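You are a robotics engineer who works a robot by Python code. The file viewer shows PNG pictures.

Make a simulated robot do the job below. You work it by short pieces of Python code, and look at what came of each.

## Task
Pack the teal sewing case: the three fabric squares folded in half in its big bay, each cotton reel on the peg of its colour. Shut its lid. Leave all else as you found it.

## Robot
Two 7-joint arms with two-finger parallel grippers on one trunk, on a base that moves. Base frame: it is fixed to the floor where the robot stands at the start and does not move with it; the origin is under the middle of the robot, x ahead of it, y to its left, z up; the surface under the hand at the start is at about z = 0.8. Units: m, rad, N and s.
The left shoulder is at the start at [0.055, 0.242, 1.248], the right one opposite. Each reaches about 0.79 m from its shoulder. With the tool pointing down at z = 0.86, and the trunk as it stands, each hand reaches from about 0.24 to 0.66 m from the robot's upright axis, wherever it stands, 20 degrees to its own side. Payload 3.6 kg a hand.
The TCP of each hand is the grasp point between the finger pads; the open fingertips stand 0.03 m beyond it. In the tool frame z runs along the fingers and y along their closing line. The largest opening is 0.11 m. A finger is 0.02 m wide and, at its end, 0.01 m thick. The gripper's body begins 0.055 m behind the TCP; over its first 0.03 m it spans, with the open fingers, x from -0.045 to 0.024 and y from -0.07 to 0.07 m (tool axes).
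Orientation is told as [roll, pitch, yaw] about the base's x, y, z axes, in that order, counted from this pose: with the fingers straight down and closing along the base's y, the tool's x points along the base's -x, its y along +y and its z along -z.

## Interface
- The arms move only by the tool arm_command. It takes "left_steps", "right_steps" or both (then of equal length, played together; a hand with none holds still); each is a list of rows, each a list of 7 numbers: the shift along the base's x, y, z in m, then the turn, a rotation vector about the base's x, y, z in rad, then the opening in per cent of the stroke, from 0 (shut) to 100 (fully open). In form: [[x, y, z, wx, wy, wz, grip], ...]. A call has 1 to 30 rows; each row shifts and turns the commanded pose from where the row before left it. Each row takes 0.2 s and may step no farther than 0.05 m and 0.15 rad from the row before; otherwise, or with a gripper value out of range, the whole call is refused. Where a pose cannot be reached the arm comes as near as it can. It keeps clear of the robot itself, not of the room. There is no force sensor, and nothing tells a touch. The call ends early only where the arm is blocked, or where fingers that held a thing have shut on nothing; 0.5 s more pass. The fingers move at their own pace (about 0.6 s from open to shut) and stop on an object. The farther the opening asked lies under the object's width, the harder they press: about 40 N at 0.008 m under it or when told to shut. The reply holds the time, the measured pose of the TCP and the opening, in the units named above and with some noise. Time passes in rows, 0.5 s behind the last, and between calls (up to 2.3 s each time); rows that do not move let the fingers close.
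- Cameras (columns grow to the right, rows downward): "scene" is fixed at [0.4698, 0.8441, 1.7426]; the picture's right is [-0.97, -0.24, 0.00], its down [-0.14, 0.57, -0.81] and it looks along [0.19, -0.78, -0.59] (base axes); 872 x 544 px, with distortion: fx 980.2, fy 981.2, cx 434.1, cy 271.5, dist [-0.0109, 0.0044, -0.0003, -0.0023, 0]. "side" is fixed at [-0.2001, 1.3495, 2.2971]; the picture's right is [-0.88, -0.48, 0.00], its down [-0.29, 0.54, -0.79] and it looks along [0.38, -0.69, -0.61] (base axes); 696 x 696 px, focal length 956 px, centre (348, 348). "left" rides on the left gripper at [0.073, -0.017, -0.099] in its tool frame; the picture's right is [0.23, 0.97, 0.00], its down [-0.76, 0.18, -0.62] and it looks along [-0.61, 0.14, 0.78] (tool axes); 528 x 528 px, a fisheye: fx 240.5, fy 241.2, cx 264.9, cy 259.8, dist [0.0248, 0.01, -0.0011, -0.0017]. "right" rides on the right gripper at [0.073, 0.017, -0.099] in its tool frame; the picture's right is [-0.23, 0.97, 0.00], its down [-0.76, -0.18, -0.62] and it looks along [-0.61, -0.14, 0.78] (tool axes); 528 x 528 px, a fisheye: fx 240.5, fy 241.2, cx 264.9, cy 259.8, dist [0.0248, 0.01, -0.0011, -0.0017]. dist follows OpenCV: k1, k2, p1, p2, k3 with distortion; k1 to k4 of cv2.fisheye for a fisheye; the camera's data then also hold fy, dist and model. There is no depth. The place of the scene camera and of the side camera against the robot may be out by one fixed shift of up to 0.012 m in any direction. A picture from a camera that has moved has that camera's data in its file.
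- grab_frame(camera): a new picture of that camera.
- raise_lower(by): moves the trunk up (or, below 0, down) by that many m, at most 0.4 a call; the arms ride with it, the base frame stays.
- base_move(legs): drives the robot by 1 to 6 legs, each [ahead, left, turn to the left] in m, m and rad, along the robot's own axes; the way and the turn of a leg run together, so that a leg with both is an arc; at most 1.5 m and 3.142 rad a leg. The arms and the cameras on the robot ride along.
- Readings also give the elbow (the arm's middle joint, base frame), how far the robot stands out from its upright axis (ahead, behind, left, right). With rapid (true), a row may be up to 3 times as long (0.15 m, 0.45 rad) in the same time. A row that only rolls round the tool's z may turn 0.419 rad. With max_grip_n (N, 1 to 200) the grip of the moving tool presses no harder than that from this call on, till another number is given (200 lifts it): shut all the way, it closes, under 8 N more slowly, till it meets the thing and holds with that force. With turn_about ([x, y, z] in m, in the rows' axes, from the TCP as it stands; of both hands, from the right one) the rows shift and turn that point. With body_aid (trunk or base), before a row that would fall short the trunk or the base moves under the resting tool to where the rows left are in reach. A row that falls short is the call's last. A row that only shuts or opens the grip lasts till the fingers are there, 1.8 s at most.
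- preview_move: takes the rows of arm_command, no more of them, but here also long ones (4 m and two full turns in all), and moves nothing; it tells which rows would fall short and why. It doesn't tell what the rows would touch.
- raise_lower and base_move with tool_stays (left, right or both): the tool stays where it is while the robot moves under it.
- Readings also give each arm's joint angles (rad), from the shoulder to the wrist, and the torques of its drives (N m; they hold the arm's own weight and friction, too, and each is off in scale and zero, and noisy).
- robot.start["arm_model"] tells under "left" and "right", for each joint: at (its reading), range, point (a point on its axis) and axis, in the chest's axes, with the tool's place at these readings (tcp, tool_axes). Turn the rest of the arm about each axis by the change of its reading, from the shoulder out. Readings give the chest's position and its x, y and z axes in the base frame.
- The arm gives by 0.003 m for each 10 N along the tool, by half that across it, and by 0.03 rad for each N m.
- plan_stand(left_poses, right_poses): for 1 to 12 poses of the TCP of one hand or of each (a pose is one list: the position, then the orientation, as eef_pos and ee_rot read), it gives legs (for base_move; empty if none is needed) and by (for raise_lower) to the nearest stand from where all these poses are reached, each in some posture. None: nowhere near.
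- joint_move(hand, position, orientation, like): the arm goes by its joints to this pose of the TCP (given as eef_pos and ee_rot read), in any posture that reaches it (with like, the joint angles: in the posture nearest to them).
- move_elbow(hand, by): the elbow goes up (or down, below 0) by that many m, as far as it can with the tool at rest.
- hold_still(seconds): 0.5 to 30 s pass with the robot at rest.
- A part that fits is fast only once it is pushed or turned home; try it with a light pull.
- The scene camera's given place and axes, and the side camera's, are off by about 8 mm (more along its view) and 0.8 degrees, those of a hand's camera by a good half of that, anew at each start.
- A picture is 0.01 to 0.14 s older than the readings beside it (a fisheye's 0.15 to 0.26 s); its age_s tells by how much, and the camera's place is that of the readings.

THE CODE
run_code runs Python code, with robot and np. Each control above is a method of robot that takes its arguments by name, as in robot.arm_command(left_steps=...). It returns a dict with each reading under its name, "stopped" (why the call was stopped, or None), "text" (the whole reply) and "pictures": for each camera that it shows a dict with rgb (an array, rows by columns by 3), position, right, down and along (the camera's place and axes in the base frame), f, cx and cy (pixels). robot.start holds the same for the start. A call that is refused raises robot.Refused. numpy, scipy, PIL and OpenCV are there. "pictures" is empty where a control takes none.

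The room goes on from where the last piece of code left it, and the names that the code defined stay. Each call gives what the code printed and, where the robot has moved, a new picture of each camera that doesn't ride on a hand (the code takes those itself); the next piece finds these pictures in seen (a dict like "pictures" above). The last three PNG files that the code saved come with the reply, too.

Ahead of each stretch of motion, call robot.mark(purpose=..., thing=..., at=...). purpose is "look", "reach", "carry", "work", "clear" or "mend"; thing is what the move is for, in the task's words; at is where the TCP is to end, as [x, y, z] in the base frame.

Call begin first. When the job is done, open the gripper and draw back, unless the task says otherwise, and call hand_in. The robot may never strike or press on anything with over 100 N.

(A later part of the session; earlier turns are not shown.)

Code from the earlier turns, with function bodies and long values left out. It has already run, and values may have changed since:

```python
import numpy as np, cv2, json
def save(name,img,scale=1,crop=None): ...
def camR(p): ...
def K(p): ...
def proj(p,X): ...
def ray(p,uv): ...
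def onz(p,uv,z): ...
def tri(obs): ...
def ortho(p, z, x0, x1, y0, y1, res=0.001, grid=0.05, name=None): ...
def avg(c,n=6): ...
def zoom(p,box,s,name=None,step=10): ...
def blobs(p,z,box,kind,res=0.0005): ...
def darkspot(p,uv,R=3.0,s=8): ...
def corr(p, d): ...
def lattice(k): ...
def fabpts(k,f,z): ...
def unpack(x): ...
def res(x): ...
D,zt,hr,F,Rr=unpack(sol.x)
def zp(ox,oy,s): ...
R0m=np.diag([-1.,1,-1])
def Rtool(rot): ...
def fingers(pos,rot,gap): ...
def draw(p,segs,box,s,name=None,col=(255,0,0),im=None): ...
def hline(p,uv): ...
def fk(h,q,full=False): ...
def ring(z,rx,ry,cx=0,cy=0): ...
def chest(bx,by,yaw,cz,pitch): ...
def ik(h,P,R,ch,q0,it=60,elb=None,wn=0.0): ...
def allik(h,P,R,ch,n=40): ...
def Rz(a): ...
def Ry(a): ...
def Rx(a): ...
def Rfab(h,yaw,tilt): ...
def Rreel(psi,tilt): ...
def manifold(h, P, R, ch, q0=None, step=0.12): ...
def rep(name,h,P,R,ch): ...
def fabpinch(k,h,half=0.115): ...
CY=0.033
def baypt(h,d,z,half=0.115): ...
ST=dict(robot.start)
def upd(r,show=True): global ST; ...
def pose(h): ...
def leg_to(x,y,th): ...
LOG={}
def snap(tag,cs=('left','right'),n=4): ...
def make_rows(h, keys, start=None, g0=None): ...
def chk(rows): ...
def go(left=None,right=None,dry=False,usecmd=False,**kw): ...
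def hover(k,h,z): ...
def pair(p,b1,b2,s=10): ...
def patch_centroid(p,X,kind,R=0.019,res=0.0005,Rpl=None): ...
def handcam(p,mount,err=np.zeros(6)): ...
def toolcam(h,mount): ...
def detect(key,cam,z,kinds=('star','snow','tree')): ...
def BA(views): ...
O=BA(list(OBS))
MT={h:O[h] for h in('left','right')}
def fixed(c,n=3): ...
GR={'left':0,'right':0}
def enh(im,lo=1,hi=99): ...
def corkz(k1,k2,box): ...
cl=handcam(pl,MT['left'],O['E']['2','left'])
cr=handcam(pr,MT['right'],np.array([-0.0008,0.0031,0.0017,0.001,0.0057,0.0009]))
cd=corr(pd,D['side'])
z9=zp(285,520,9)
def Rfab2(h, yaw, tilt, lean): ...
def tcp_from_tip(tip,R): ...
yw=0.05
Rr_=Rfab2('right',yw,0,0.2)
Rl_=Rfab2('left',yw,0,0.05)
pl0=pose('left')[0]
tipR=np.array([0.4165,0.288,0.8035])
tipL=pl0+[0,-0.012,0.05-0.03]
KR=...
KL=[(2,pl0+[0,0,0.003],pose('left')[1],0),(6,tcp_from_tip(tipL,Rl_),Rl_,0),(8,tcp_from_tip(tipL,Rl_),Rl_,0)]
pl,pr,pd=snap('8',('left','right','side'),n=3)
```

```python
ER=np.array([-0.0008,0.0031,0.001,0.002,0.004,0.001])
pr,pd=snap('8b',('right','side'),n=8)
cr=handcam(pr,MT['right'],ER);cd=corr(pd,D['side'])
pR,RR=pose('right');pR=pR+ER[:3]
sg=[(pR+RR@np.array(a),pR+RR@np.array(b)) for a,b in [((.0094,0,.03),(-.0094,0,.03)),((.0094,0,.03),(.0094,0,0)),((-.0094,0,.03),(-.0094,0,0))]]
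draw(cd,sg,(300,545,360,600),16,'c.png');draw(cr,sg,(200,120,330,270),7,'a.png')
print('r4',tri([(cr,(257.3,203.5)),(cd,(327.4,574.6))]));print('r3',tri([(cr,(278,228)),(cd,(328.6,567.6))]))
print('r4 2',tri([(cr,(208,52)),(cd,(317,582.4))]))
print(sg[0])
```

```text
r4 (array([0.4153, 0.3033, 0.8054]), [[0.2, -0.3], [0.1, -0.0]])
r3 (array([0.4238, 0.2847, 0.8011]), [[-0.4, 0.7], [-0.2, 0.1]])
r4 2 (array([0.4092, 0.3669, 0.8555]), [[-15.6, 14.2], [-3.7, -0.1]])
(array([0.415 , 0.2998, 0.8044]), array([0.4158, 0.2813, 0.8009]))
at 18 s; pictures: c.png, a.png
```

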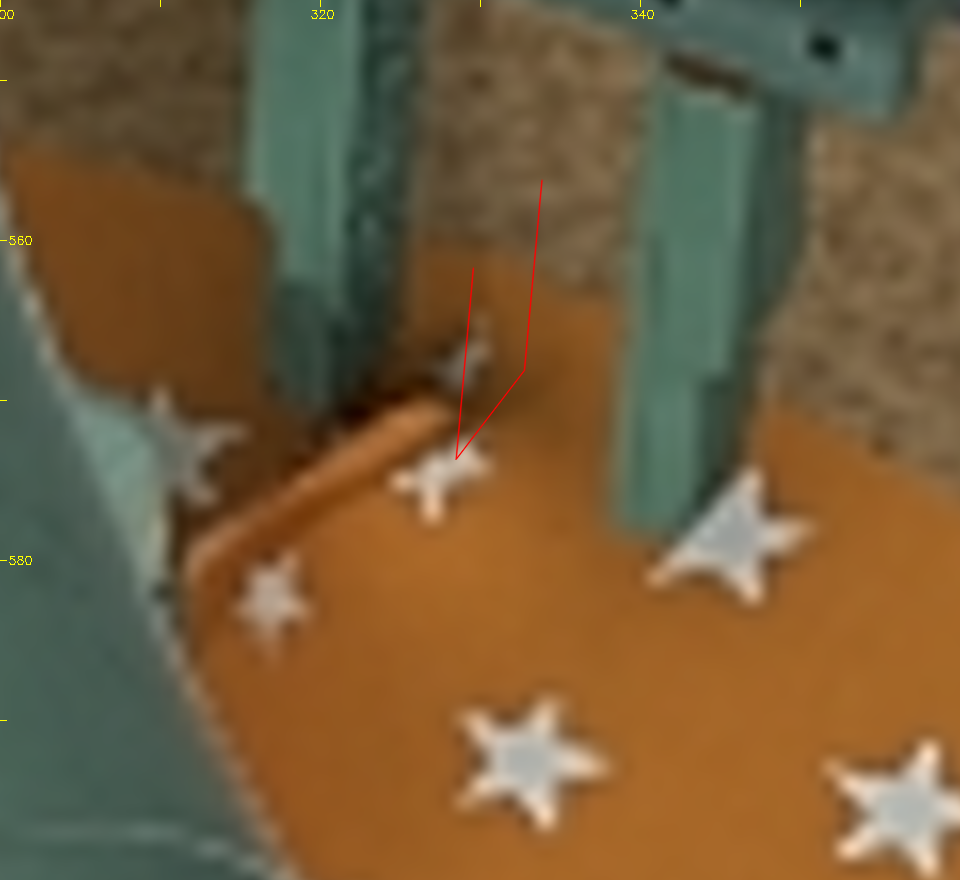

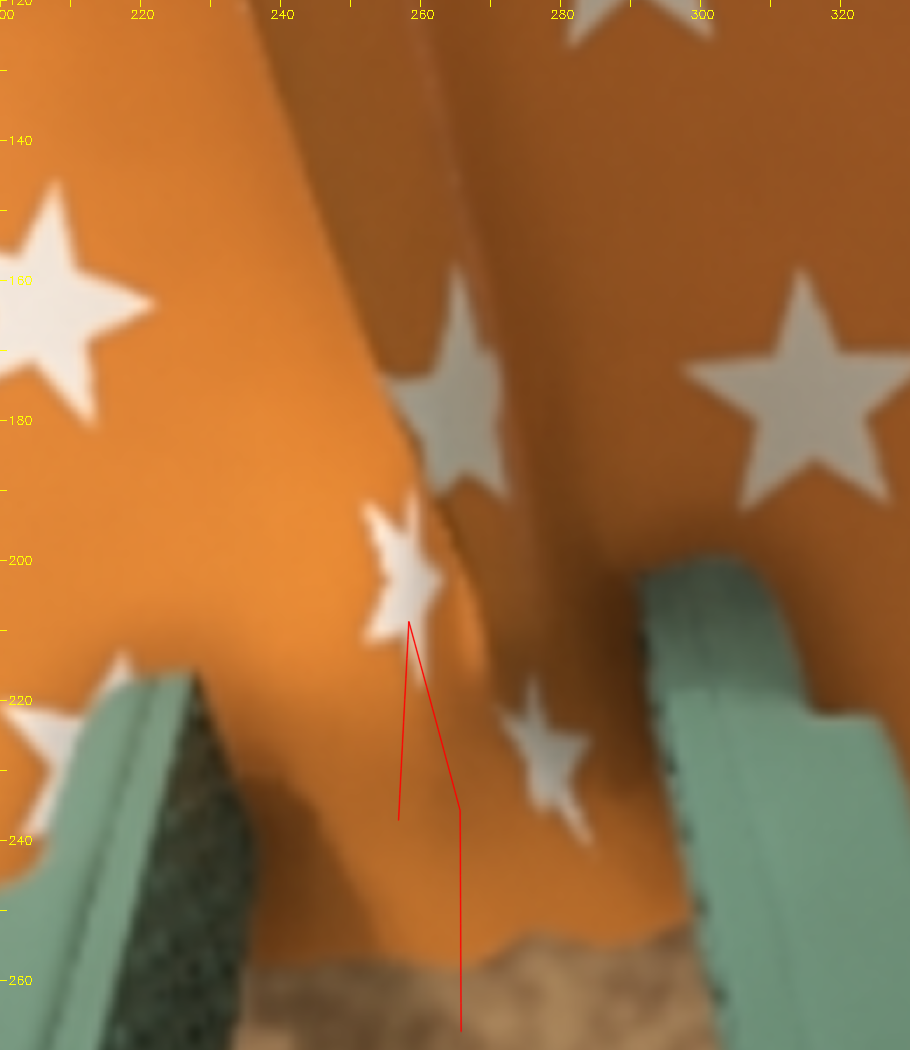

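```python
rows=[[-0.001,0.006,0.003,0,0,0,33],[-0.0005,0.007,0.0,0,0,0,33],[0,0,-0.002,0,0,0,33],[0,0,0,0,0,0,0]]
r=upd(robot.arm_command(right_steps=rows,max_grip_n=15));GR['right']=0
pl,pr,pd=snap('9',('left','right','side'),n=3)
zoom(pd,(290,535,370,610),12,'c.png')
zoom(pr,(150,60,380,300),4,'a.png');
```

```text
stopped: None | t 21.6 | base [0.0927, 0.1099, 0.141] chest [0.1532, 0.1147, 1.1702] 0.161 out [0.42, 0.3, 0.61, 0.3]
  left [0.409, 0.4814, 0.9234] [0.002, 0.049, 1.625] gap 0.0017 q [1.5, 1.37, -1.51, 2.27, -2.21, 1.72, -1.29] el [0.1809, 0.6659, 1.1469] tq [8.79, 2.11, 6.13, 1.04, 0.05, -0.1, 0.04]
  right [0.4148, 0.295, 0.8318] [-0.005, 0.192, -1.525] gap 0.0019 q [1.3, -0.09, -1.65, 1.61, -2.54, 1.63, -0.23] el [0.4751, -0.024, 1.0359] tq [14.75, -1.72, 7.78, 3.39, -0.05, -0.06, -0.11]
at 22 s; pictures: scene, side, c.png, a.png
```

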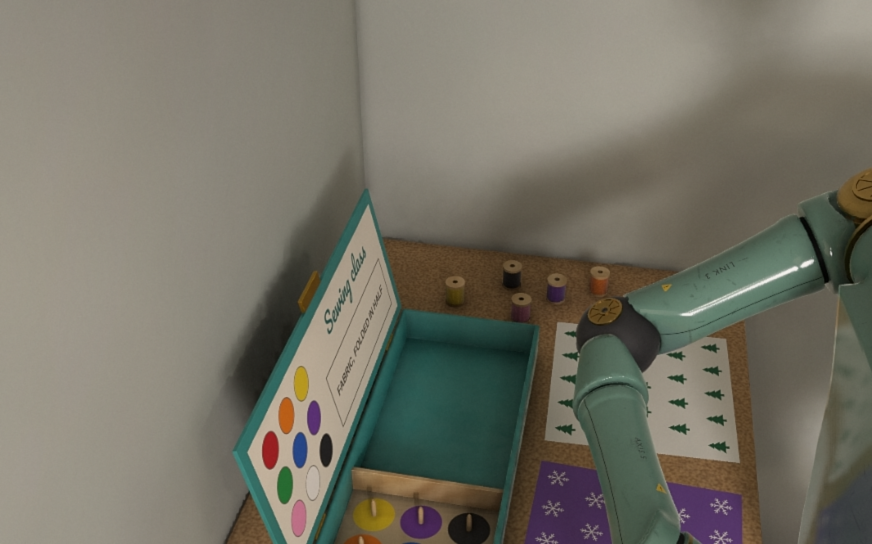

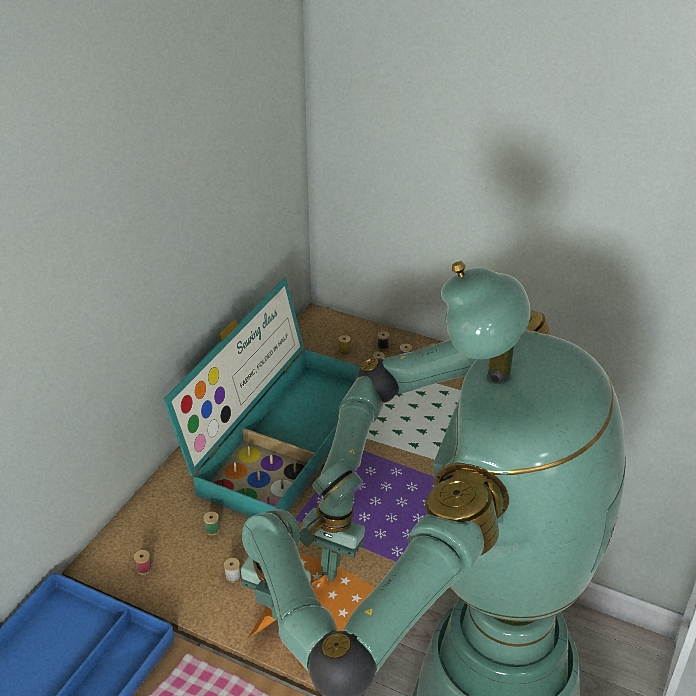

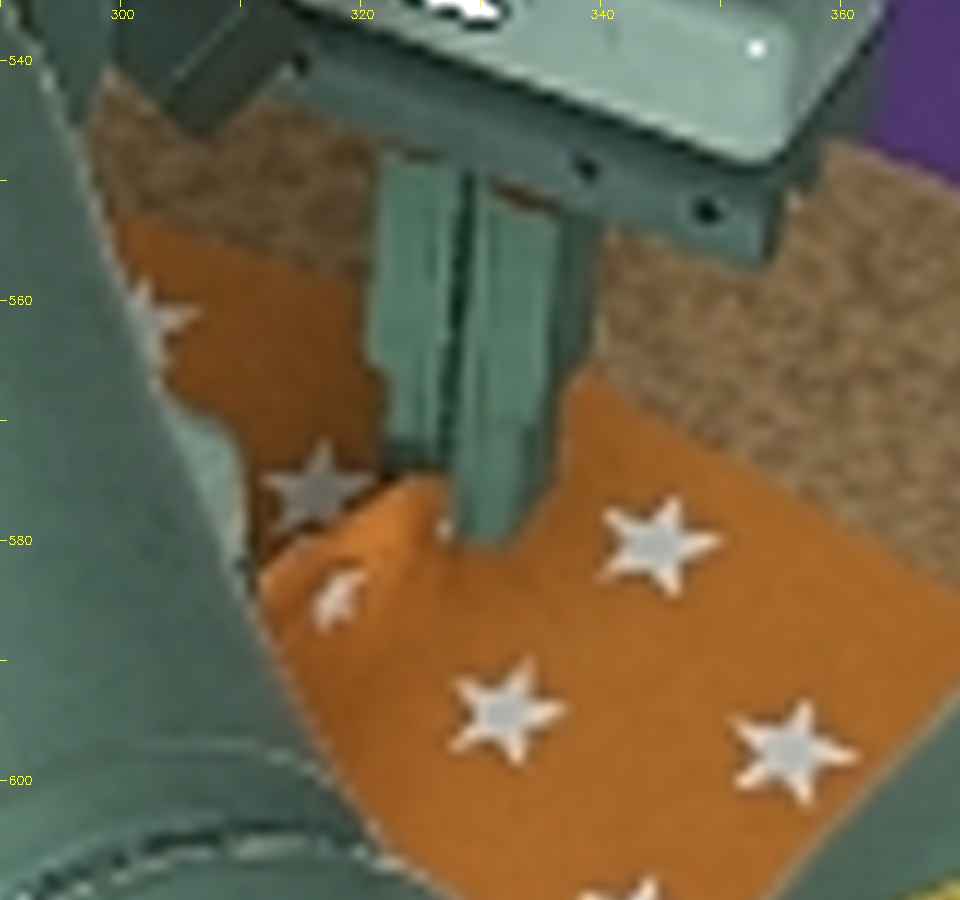

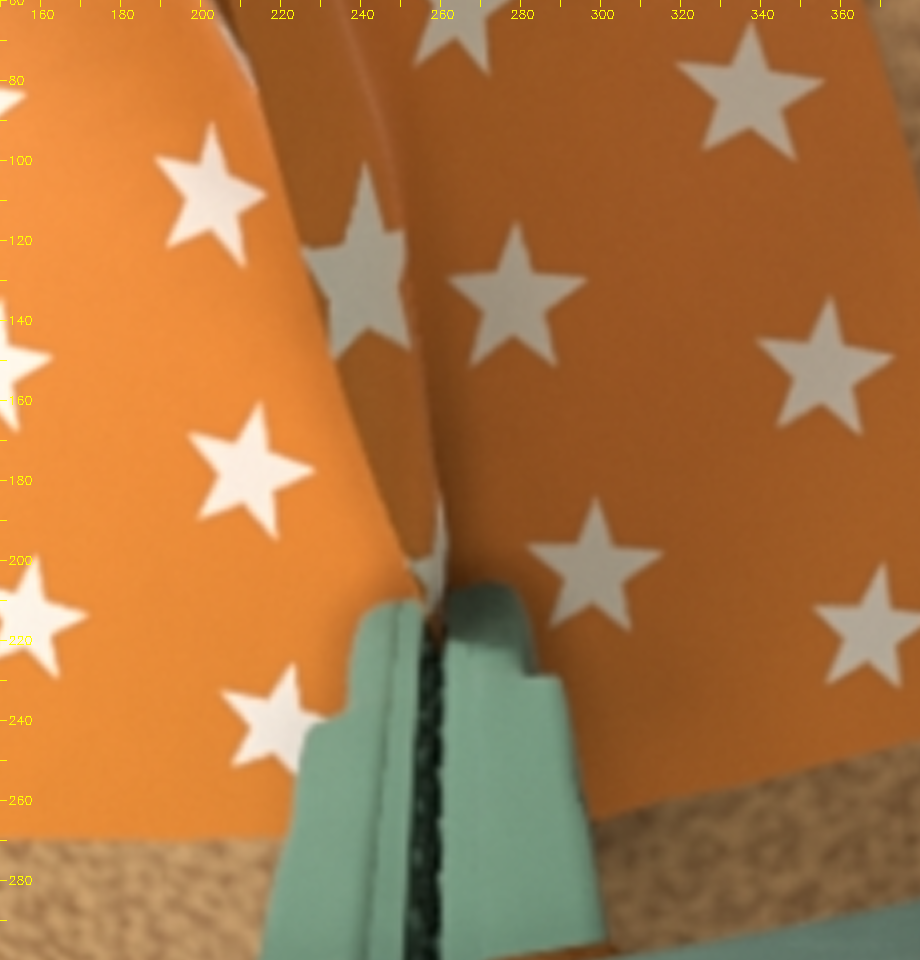

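```python
def tip(h):
    p,R=pose(h);return p+0.03*R[:,2]
def pairpose(c,yaw,tilt,half,lean):
    out={}
    for h,s in(('left',1),('right',-1)):
        R=Rfab2(h,yaw,tilt,lean)
        t=np.array(c,float)+s*half*np.array([-np.sin(yaw),np.cos(yaw),0])
        out[h]=(tcp_from_tip(t,R),R)
    return out
tl,tr=tip('left'),tip('right');print(tl,tr,np.linalg.norm(tl-tr))
half=0.0965
a=pairpose([0.413,0.387,0.91],0.04,0,half,0.15);b=pairpose([0.425,0.385,1.0],0.04,0,half,0.15)
a['left'][0][2]+=0.008;a['right'][0][2]-=0.02;a['right'][0][1]+=0.002
robot.mark(purpose='carry',thing='orange fabric square',at=b['left'][0].tolist())
r=go([(6,*a['left'],0),(13,*b['left'],0)],[(6,*a['right'],0),(13,*b['right'],0)])
pl,pr,pd=snap('10',('left','right','side'),n=3)
zoom(pd,(200,430,420,670),4.5,'c.png')
save('a.png',np.hstack([zoom(pl,(120,0,440,330),2.2,step=20),zoom(pr,(100,0,420,330),2.2,step=20)]))
```

```text
[0.409  0.4799 0.8934] [0.4144 0.3007 0.8024] 0.20110743606924217
{'left_steps': (13, np.float64(0.0153), np.float64(0.023)), 'right_steps': (13, np.float64(0.0195), np.float64(0.01))}
stopped: None | t 24.7 | base [0.0927, 0.1099, 0.141] chest [0.1539, 0.1148, 1.169] 0.163 out [0.45, 0.3, 0.61, 0.3]
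  left [0.4217, 0.4849, 1.0298] [0.003, 0.148, 1.609] gap 0.0017 q [1.78, 1.38, -1.44, 2.19, -1.99, 1.98, -1.5] el [0.1789, 0.667, 1.1738] tq [9.02, -1.06, 6.44, -0.14, 0.09, -0.11, 0.07]
  right [0.4294, 0.2838, 1.0299] [-0.002, 0.155, -1.527] gap 0.0019 q [1.72, -0.09, -1.39, 1.7, -2.26, 1.96, -0.32] el [0.5049, -0.0201, 1.1651] tq [16.08, 0.79, 8.09, 1.4, -0.14, -0.13, -0.11]
{"left joints allow a turn about the tool's z of": [1.396, -4.538], "right joints allow a turn about the tool's z of": [3.665, -2.793]} []
at 25 s; pictures: scene, side, c.png, a.png
```

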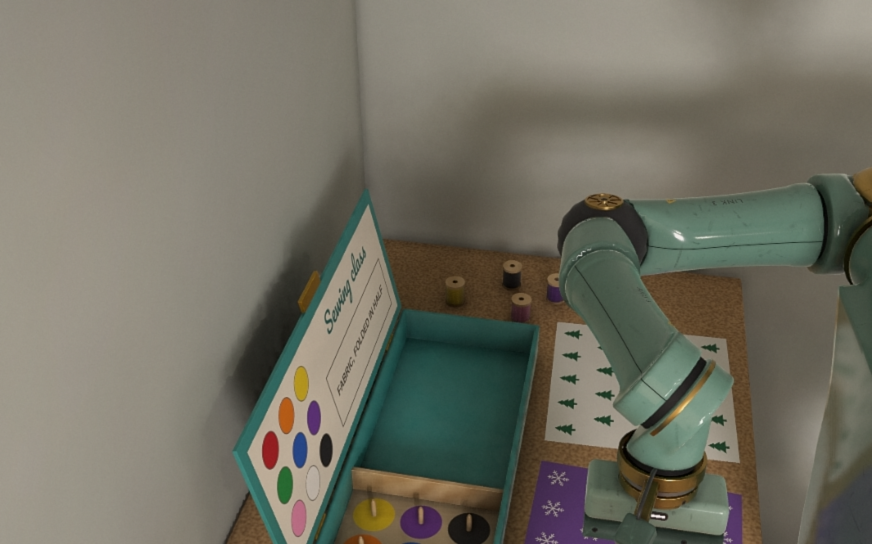

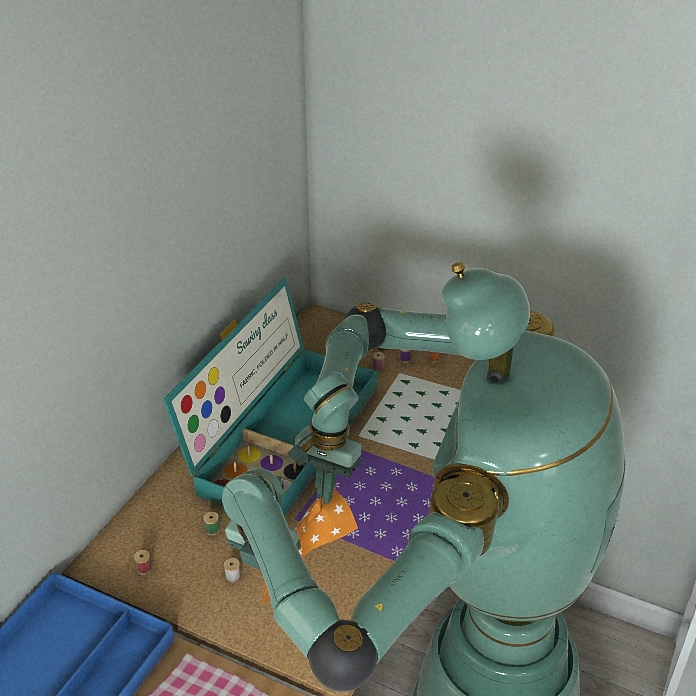

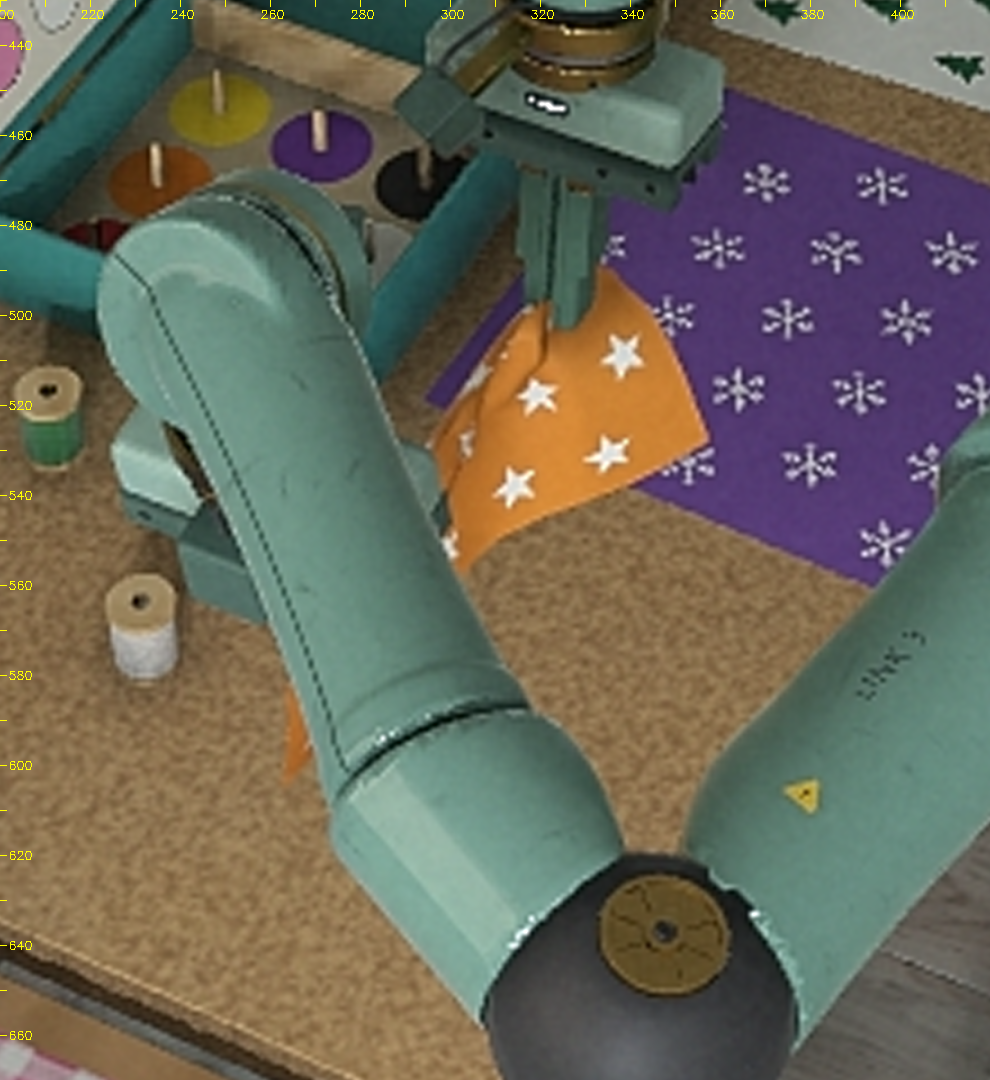

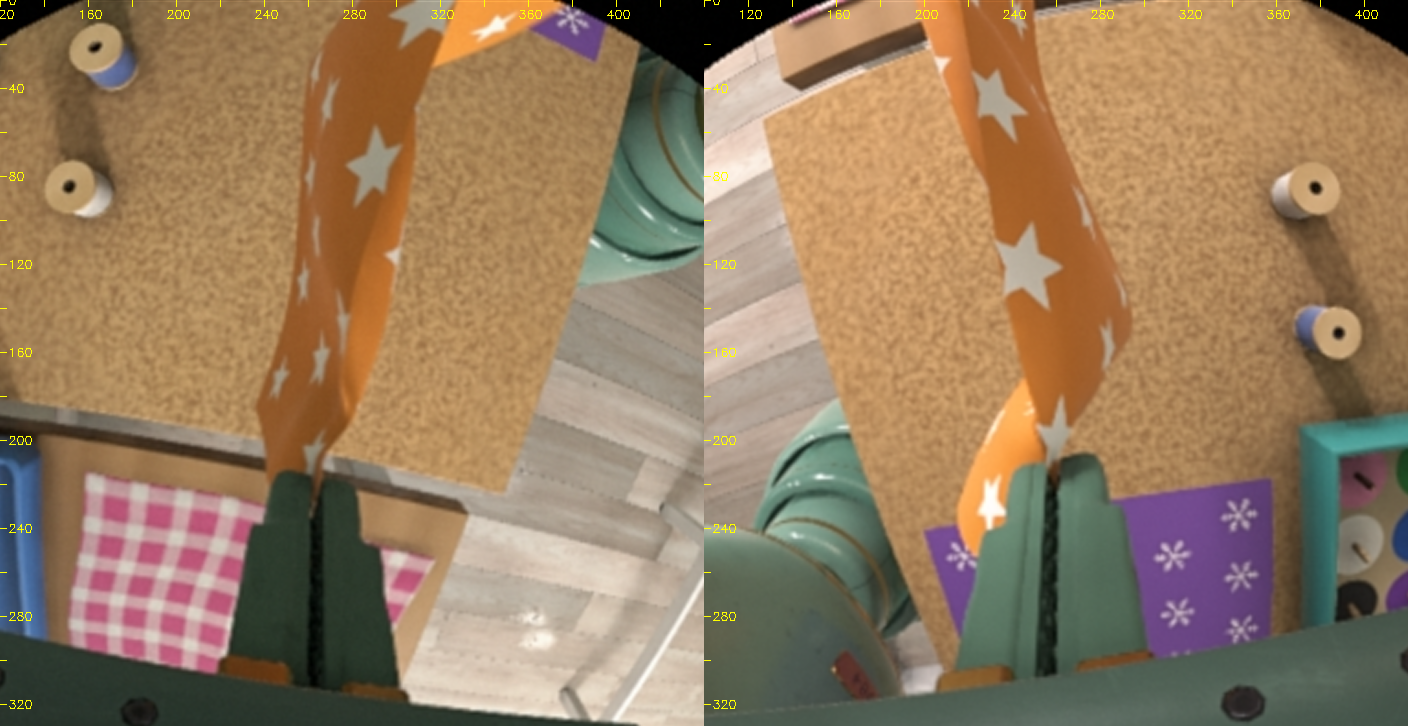

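```python
robot.mark(purpose='carry',thing='orange fabric square',at=[0.66,0.02,0.84])
ST['robot x, y, heading']=[0.0927,0.1099,0.148]
r=upd(robot.base_move(legs=[leg_to(0.097,0.10,-0.28)]))
pl,pr,pd,ps=snap('11',('left','right','side','scene'),n=3)
zoom(pd,(200,380,400,580),5,'c.png')
save('a.png',np.hstack([zoom(pl,(60,0,480,400),1.7,step=20),zoom(pr,(60,0,480,400),1.7,step=20)]))
```

```text
stopped: None | t 26.7 | base [0.0985, 0.0974, -0.278] chest [0.1564, 0.08, 1.1688] 0.158 out [0.45, 0.32, 0.61, 0.3]
  left [0.5541, 0.3046, 1.0297] [0.004, 0.15, 1.178] gap 0.0017 q [1.78, 1.38, -1.44, 2.19, -1.99, 1.98, -1.5] el [0.4101, 0.5701, 1.1743] tq [8.73, -0.37, 6.19, 0.11, 0.16, -0.18, 0.04]
  right [0.4773, 0.1186, 1.0301] [-0.002, 0.153, -1.958] gap 0.0019 q [1.72, -0.09, -1.39, 1.7, -2.26, 1.96, -0.32] el [0.4188, -0.19, 1.1649] tq [16.73, 0.6, 8.0, 0.91, -0.15, 0.05, -0.13]
at 28 s; pictures: scene, side, c.png, a.png
```

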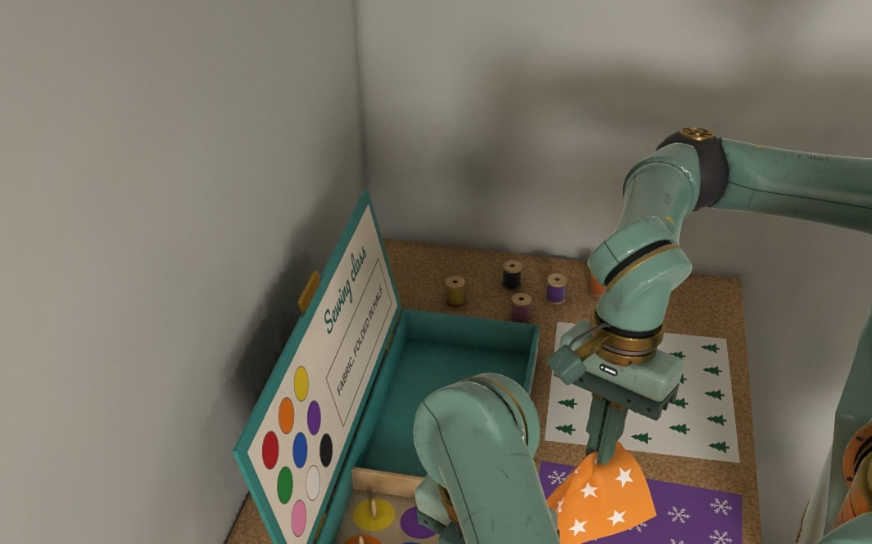

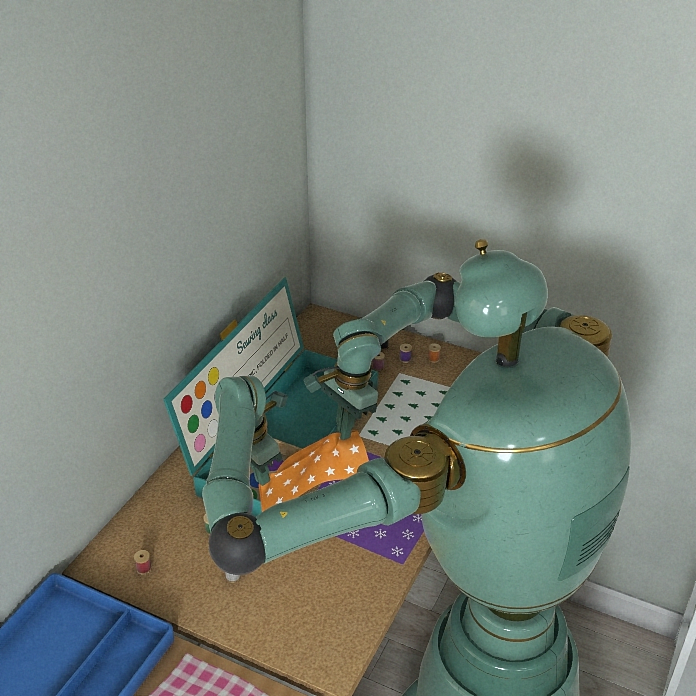

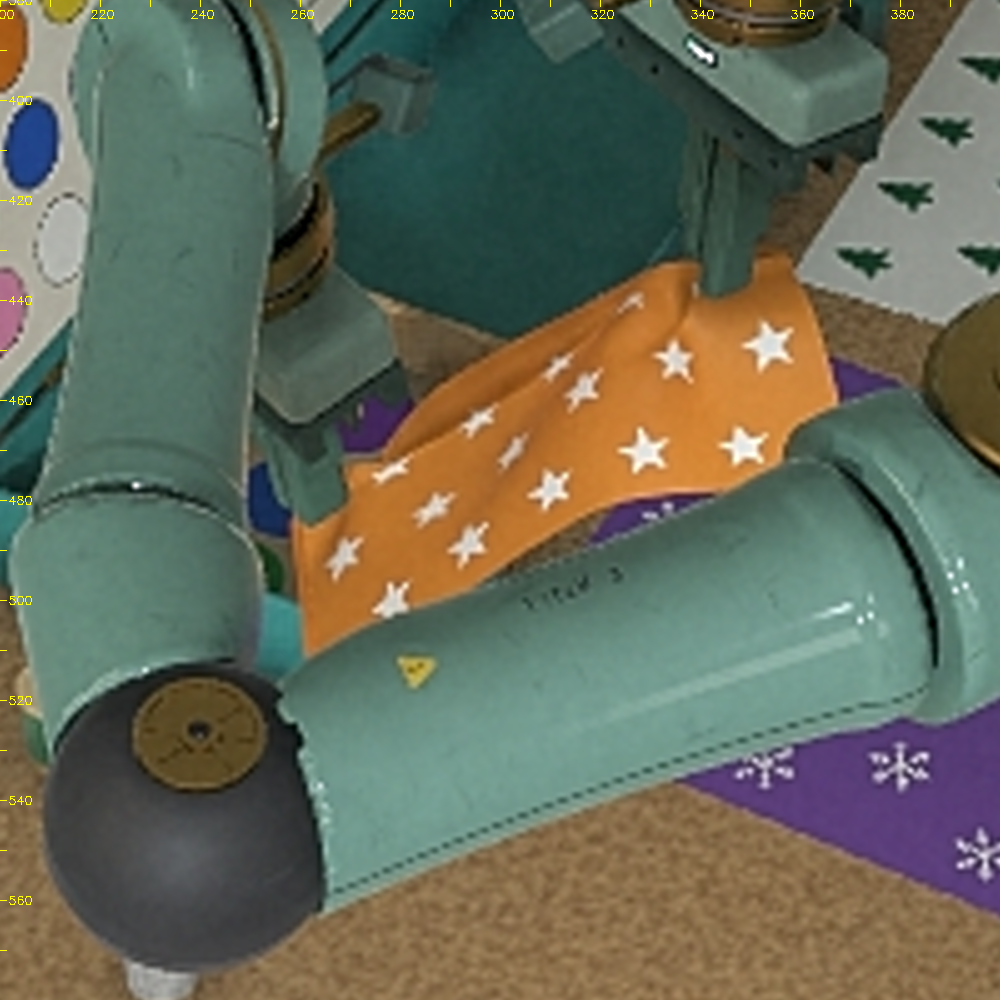

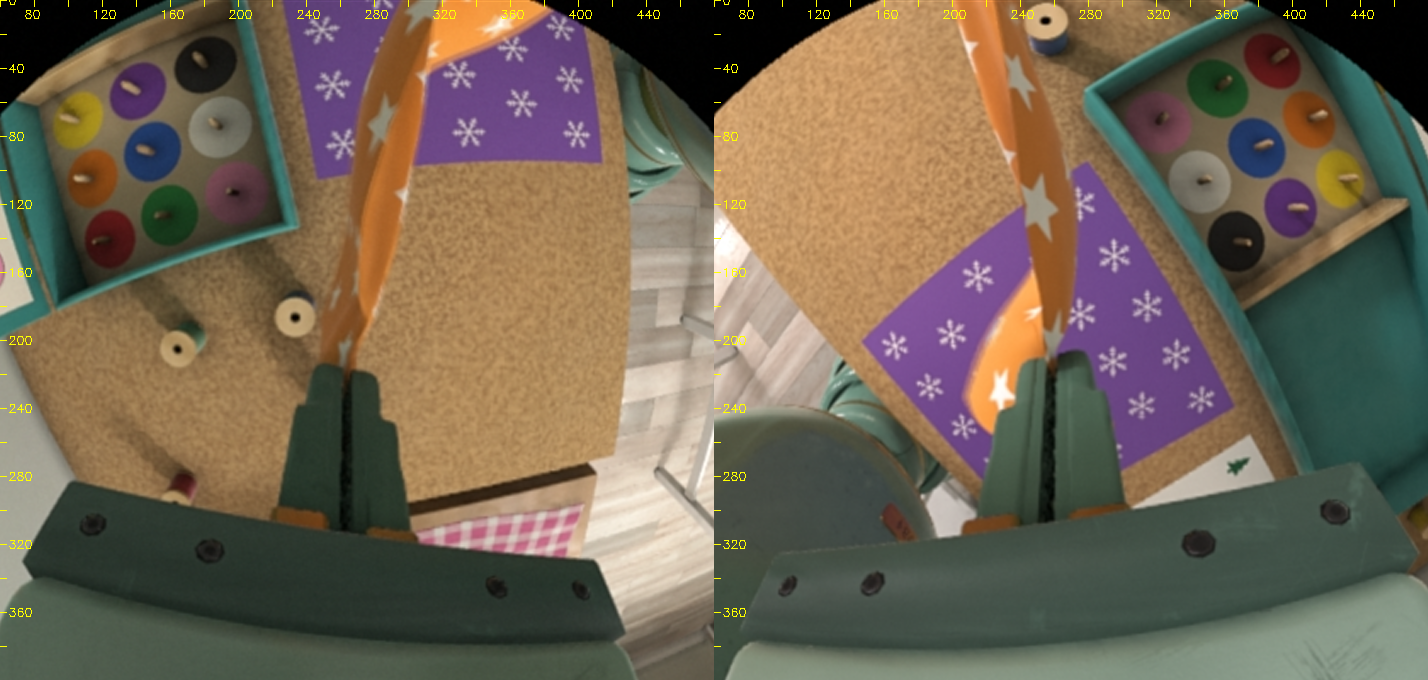

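```python
def pair2(c,yaw,tilt,half,leanL,leanR):
    a=pairpose(c,yaw,tilt,half,leanL);b=pairpose(c,yaw,tilt,half,leanR)
    return {'left':a['left'],'right':b['right']}
def keys2(lst,g=0):
    return [[(t,*p[h],g) for t,p in lst] for h in('left','right')]
def bayc(x,z,off=0.0): return [x,-0.098+off+(x-0.68)*CY,z]
off=0.020
W=[(5,pair2([0.515,0.08,0.995],-0.2,0.05,half,0.15,0.15)),
   (11,pair2(bayc(0.535,0.955,off+0.005),0.02,0.2,half,0.17,0.12)),
   (14,pair2(bayc(0.60,0.925,off),CY,0.3,half,0.19,0.1)),
   (17,pair2(bayc(0.655,0.90,off),CY,0.38,half,0.2,0.08))]
W2=[(22,pair2(bayc(0.72,0.855,off),CY,0.42,half,0.2,0.08)),(26,pair2(bayc(0.74,0.818,off),CY,0.42,half,0.2,0.08))]
go(*keys2(W+W2),dry=True)
r=go(*keys2(W))
pl,pr,pd,ps=snap('12',('left','right','side','scene'),n=3)
zoom(ps,(340,230,620,510),3.5,'c.png')
save('a.png',np.hstack([zoom(pl,(60,0,480,400),1.7,step=20),zoom(pr,(60,0,480,400),1.7,step=20)]))
```

```text
{'left_steps': (26, np.float64(0.0342), np.float64(0.047)), 'right_steps': (26, np.float64(0.0353), np.float64(0.046))}
PREVIEW: every row is in reach
{'left_steps': (17, np.float64(0.0342), np.float64(0.047)), 'right_steps': (17, np.float64(0.0353), np.float64(0.046))}
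stopped: None | t 32.1 | base [0.0986, 0.0973, -0.278] chest [0.157, 0.079, 1.1685] 0.158 out [0.64, 0.32, 0.42, 0.44]
  left [0.6413, 0.0224, 0.9276] [-0.386, 0.185, 1.532] gap 0.0017 q [1.57, 0.5, -1.58, 1.81, -2.61, 1.62, -0.4] el [0.5501, 0.3462, 1.119] tq [16.96, -0.43, 7.27, 1.2, -0.45, -0.37, 0.08]
  right [0.6467, -0.1787, 0.9277] [0.38, 0.077, -1.509] gap 0.0019 q [1.56, 0.52, -1.51, 1.52, -2.31, 1.41, -1.27] el [0.34, -0.363, 1.1181] tq [20.91, 0.94, 8.71, 1.89, -0.11, -0.17, -0.13]
{"left joints allow a turn about the tool's z of": [3.142, -3.665], "right joints allow a turn about the tool's z of": [4.538, -1.92]} []
at 32 s; pictures: scene, side, c.png, a.png
```

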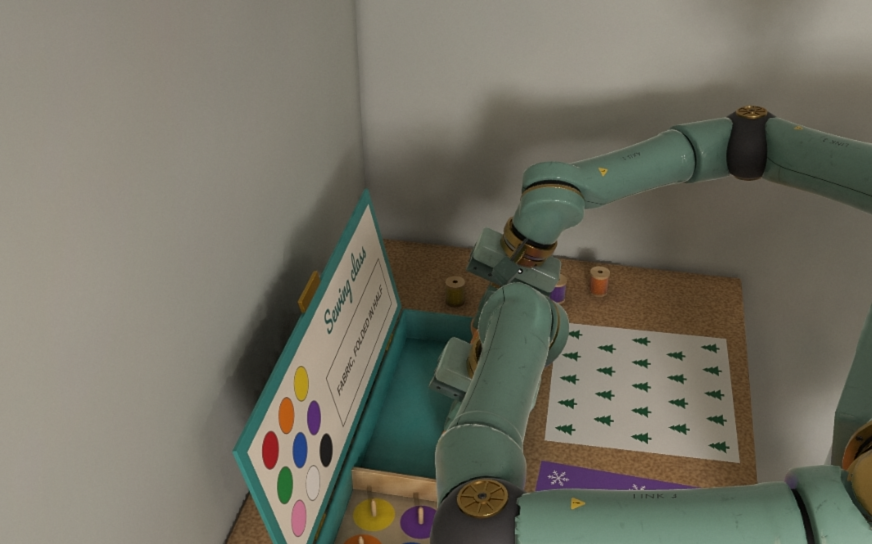

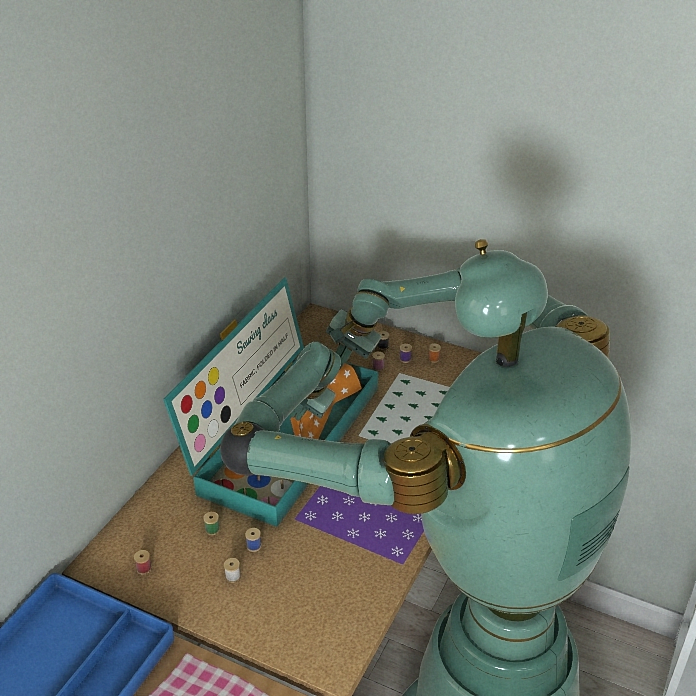

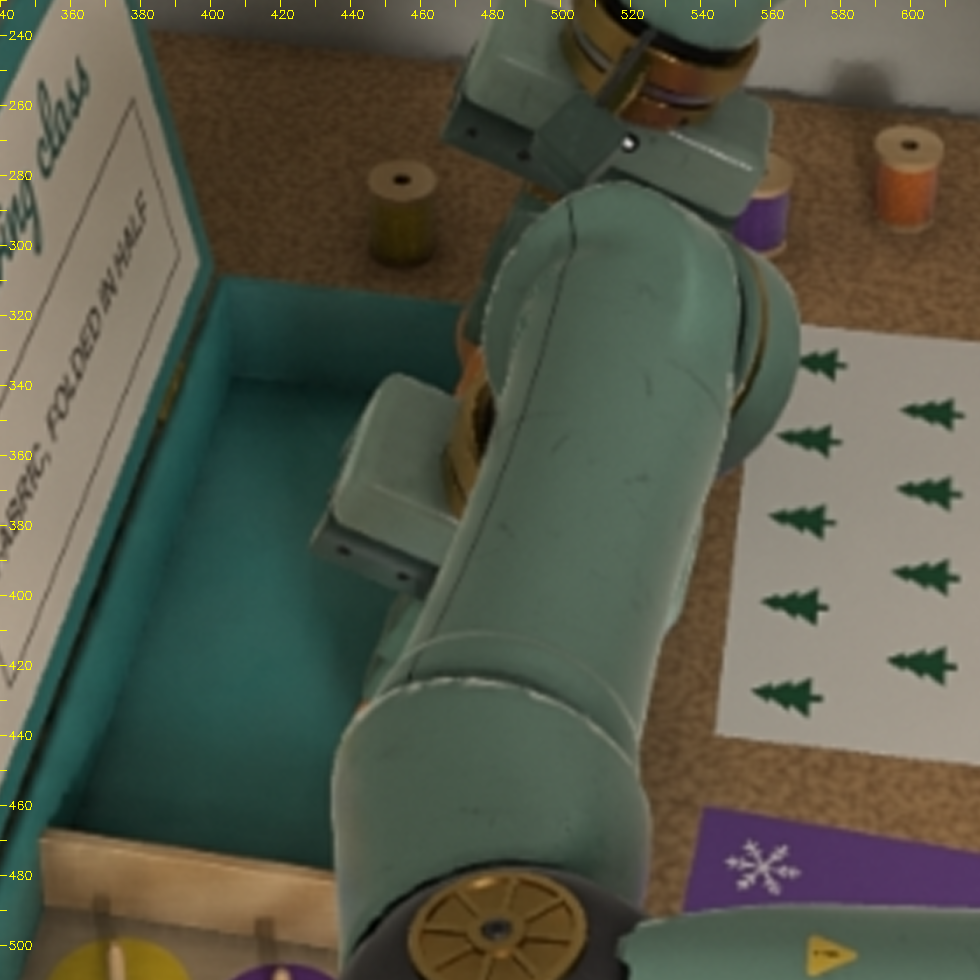

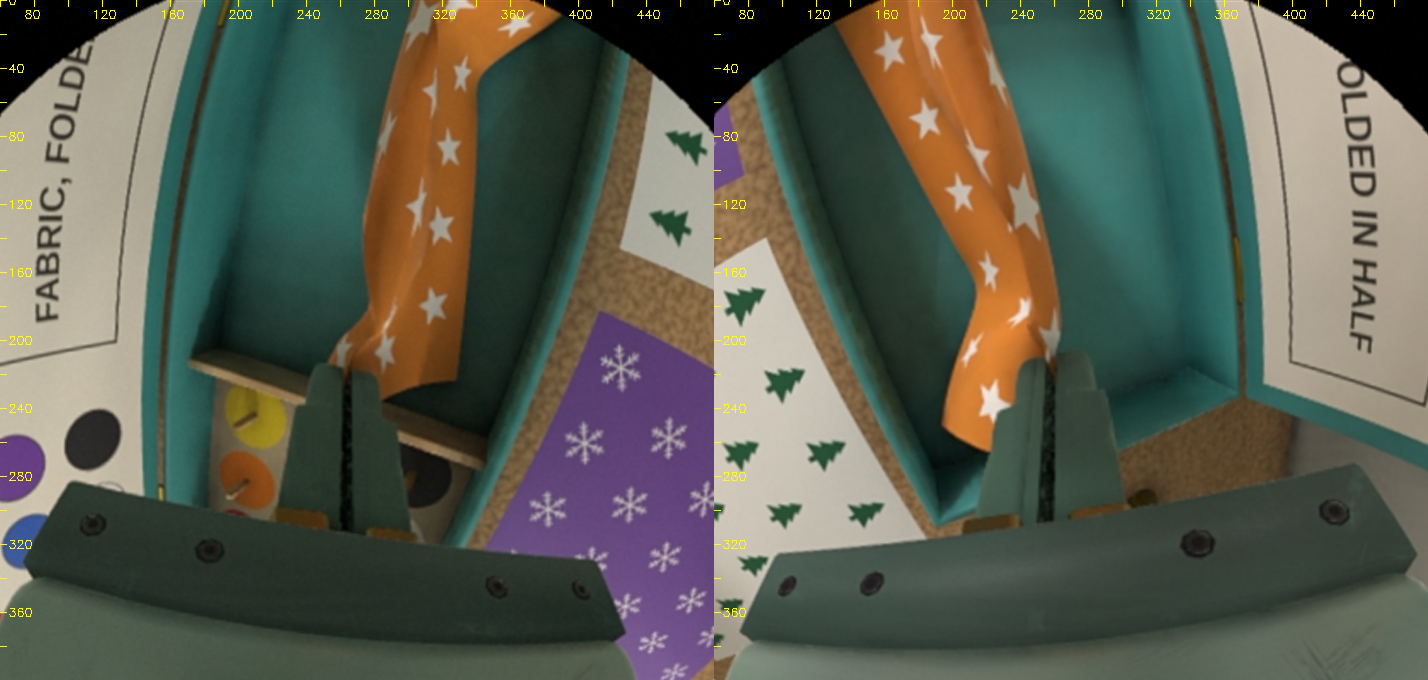

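```python
W2=[(3,pair2(bayc(0.688,0.898,off),CY,0.42,half,0.2,0.08)),(6,pair2(bayc(0.722,0.878,off),CY,0.44,half,0.2,0.08)),(9,pair2(bayc(0.745,0.847,off),CY,0.44,half,0.2,0.08)),(12,pair2(bayc(0.753,0.820,off),CY,0.44,half,0.2,0.08))]
robot.mark(purpose='carry',thing='orange fabric square',at=W2[-1][1]['left'][0].tolist())
r=go(*keys2(W2))
pl,pr,pd,ps=snap('13',('left','right','side','scene'),n=3)
zoom(pd,(230,320,400,490),5,'c.png')
save('a.png',np.hstack([zoom(pl,(60,0,480,400),1.7,step=20),zoom(pr,(60,0,480,400),1.7,step=20)]))
```

```text
{'left_steps': (12, np.float64(0.0139), np.float64(0.016)), 'right_steps': (12, np.float64(0.0139), np.float64(0.016))}
stopped: None | t 35.5 | base [0.0986, 0.0973, -0.278] chest [0.1572, 0.0791, 1.1685] 0.158 out [0.73, 0.32, 0.41, 0.33]
  left [0.7366, 0.0268, 0.8462] [-0.452, 0.183, 1.518] gap 0.0017 q [1.42, 0.42, -1.57, 1.37, -2.6, 1.29, -0.55] el [0.541, 0.322, 1.0731] tq [18.41, 0.31, 6.58, 1.8, -0.4, -0.41, 0.11]
  right [0.7435, -0.1746, 0.8472] [0.44, 0.075, -1.499] gap 0.0019 q [1.43, 0.17, -1.46, 0.8, -2.2, 1.13, -1.55] el [0.3879, -0.265, 1.0751] tq [23.46, 0.62, 5.65, 2.45, -0.03, -0.2, -0.2]
{"left joints allow a turn about the tool's z of": [2.967, -3.665], "right joints allow a turn about the tool's z of": [4.712, -1.571]} []
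at 36 s; pictures: scene, side, c.png, a.png
```

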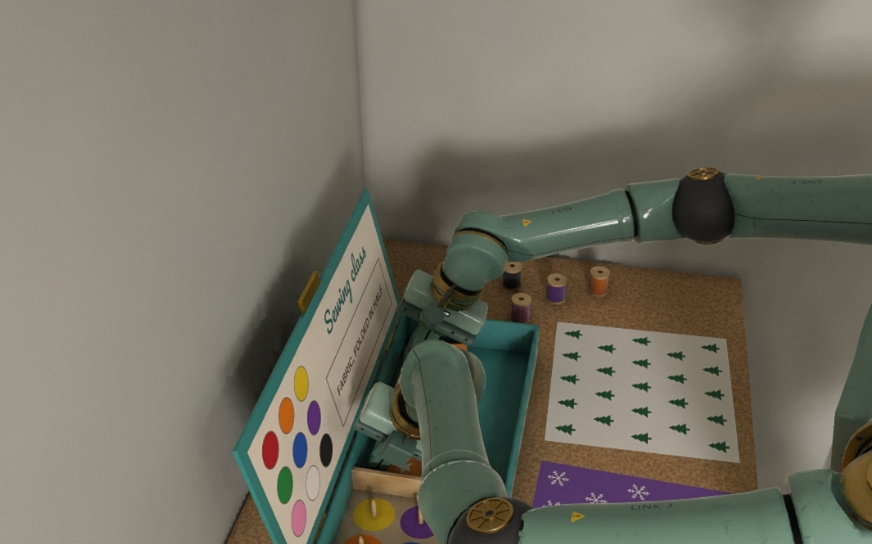

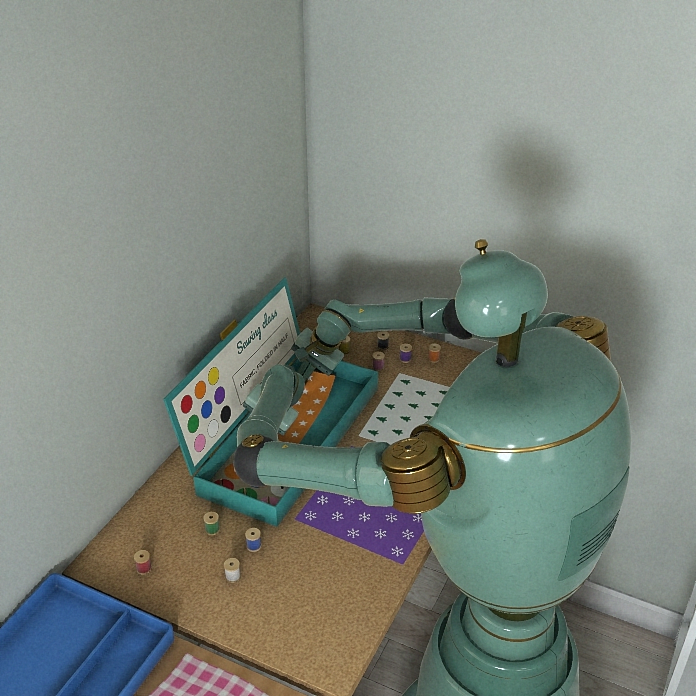

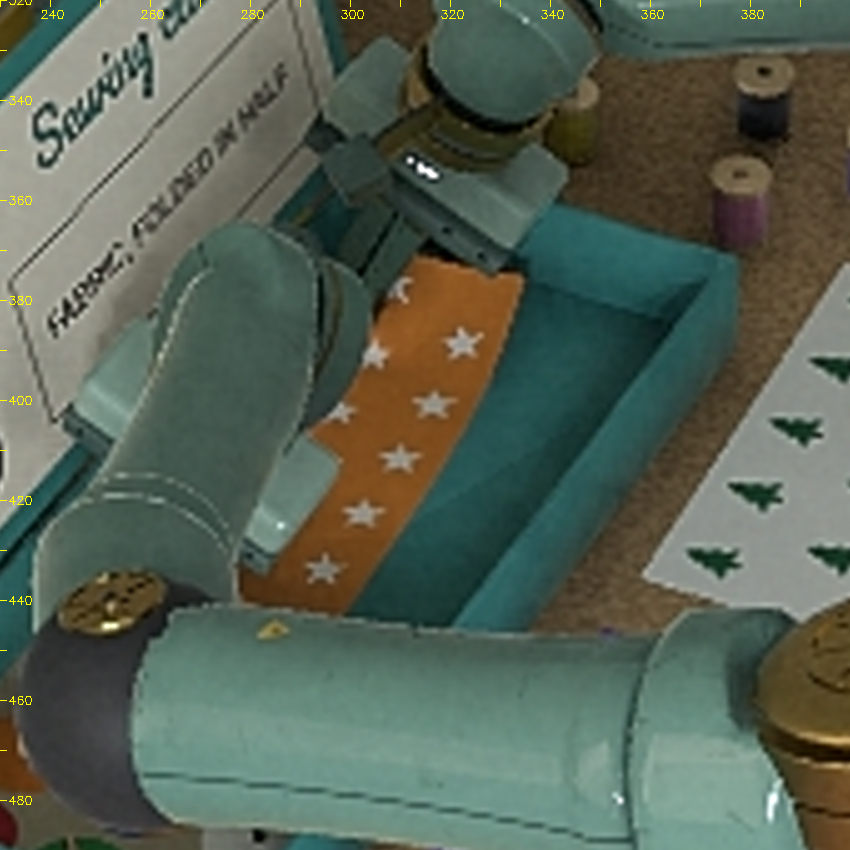

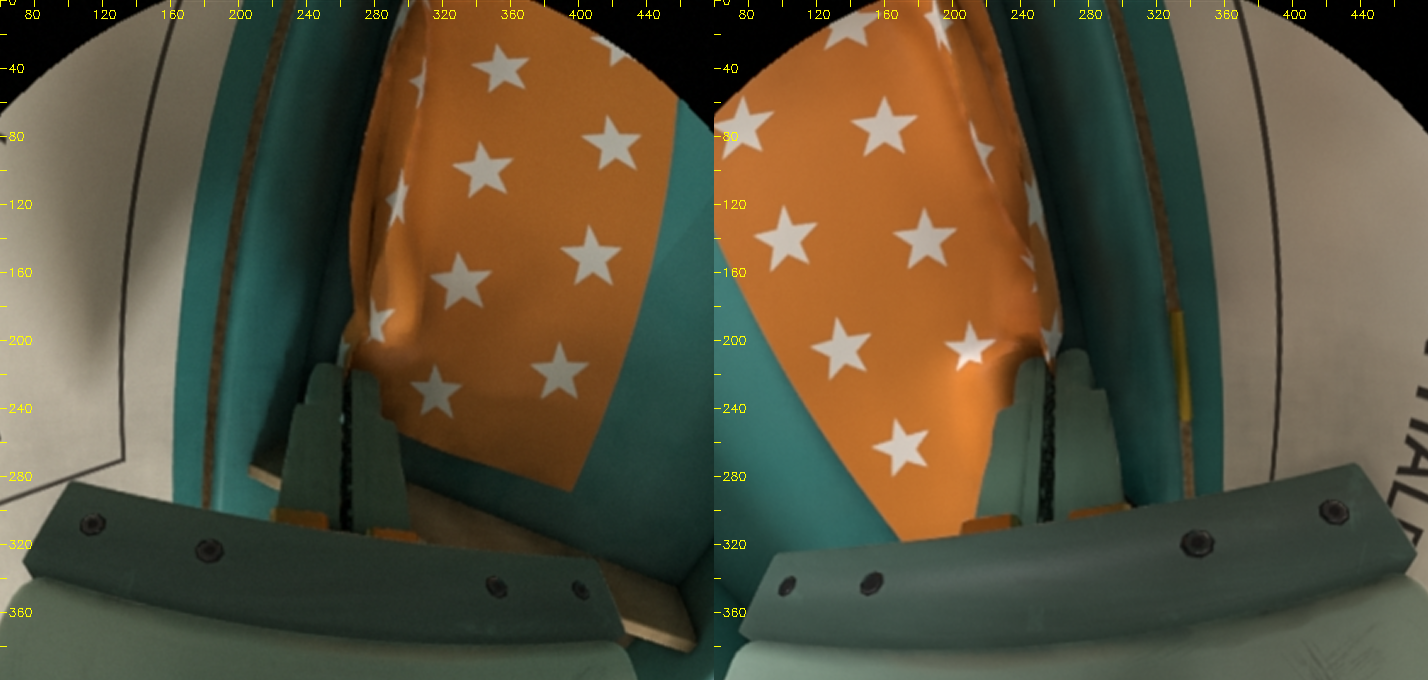

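```python
robot.mark(purpose='clear',thing='orange fabric square',at=[0.66,0.03,0.96])
W3=[(2,pair2(bayc(0.753,0.819,off),CY,0.44,half,0.2,0.08)),(6,pair2(bayc(0.735,0.862,off),CY,0.42,half,0.2,0.08)),(11,pair2(bayc(0.66,0.94,off),CY,0.25,0.105,0.12,0.06))]
KL,KR=keys2(W3,18)
KL[-1]=KL[-1][:3]+(35,);KR[-1]=KR[-1][:3]+(35,)
r=go(KL,KR)
pl,pr,pd,ps=snap('14',('left','right','side','scene'),n=3)
zoom(pd,(230,320,400,490),5,'c.png')
save('a.png',np.hstack([zoom(pl,(60,0,480,400),1.7,step=20),zoom(pr,(60,0,480,400),1.7,step=20)]))
```

```text
{'left_steps': (11, np.float64(0.0267), np.float64(0.051)), 'right_steps': (11, np.float64(0.0267), np.float64(0.046))}
stopped: None | t 38.2 | base [0.0986, 0.0974, -0.278] chest [0.157, 0.079, 1.1689] 0.158 out [0.66, 0.32, 0.42, 0.42]
  left [0.6484, 0.0297, 0.97] [-0.248, 0.112, 1.571] gap 0.0386 q [1.7, 0.47, -1.56, 1.7, -2.38, 1.74, -0.57] el [0.5541, 0.336, 1.1558] tq [17.45, 0.64, 7.16, 0.87, -0.19, -0.2, 0.13]
  right [0.6556, -0.1857, 0.9693] [0.257, 0.049, -1.525] gap 0.0384 q [1.68, 0.45, -1.52, 1.37, -2.21, 1.61, -1.44] el [0.3589, -0.3449, 1.151] tq [21.89, 0.02, 8.08, 1.15, 0.0, -0.01, -0.23]
{"left joints allow a turn about the tool's z of": [2.618, -3.84], "right joints allow a turn about the tool's z of": [4.712, -1.571]} []
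at 38 s; pictures: scene, side, c.png, a.png
```

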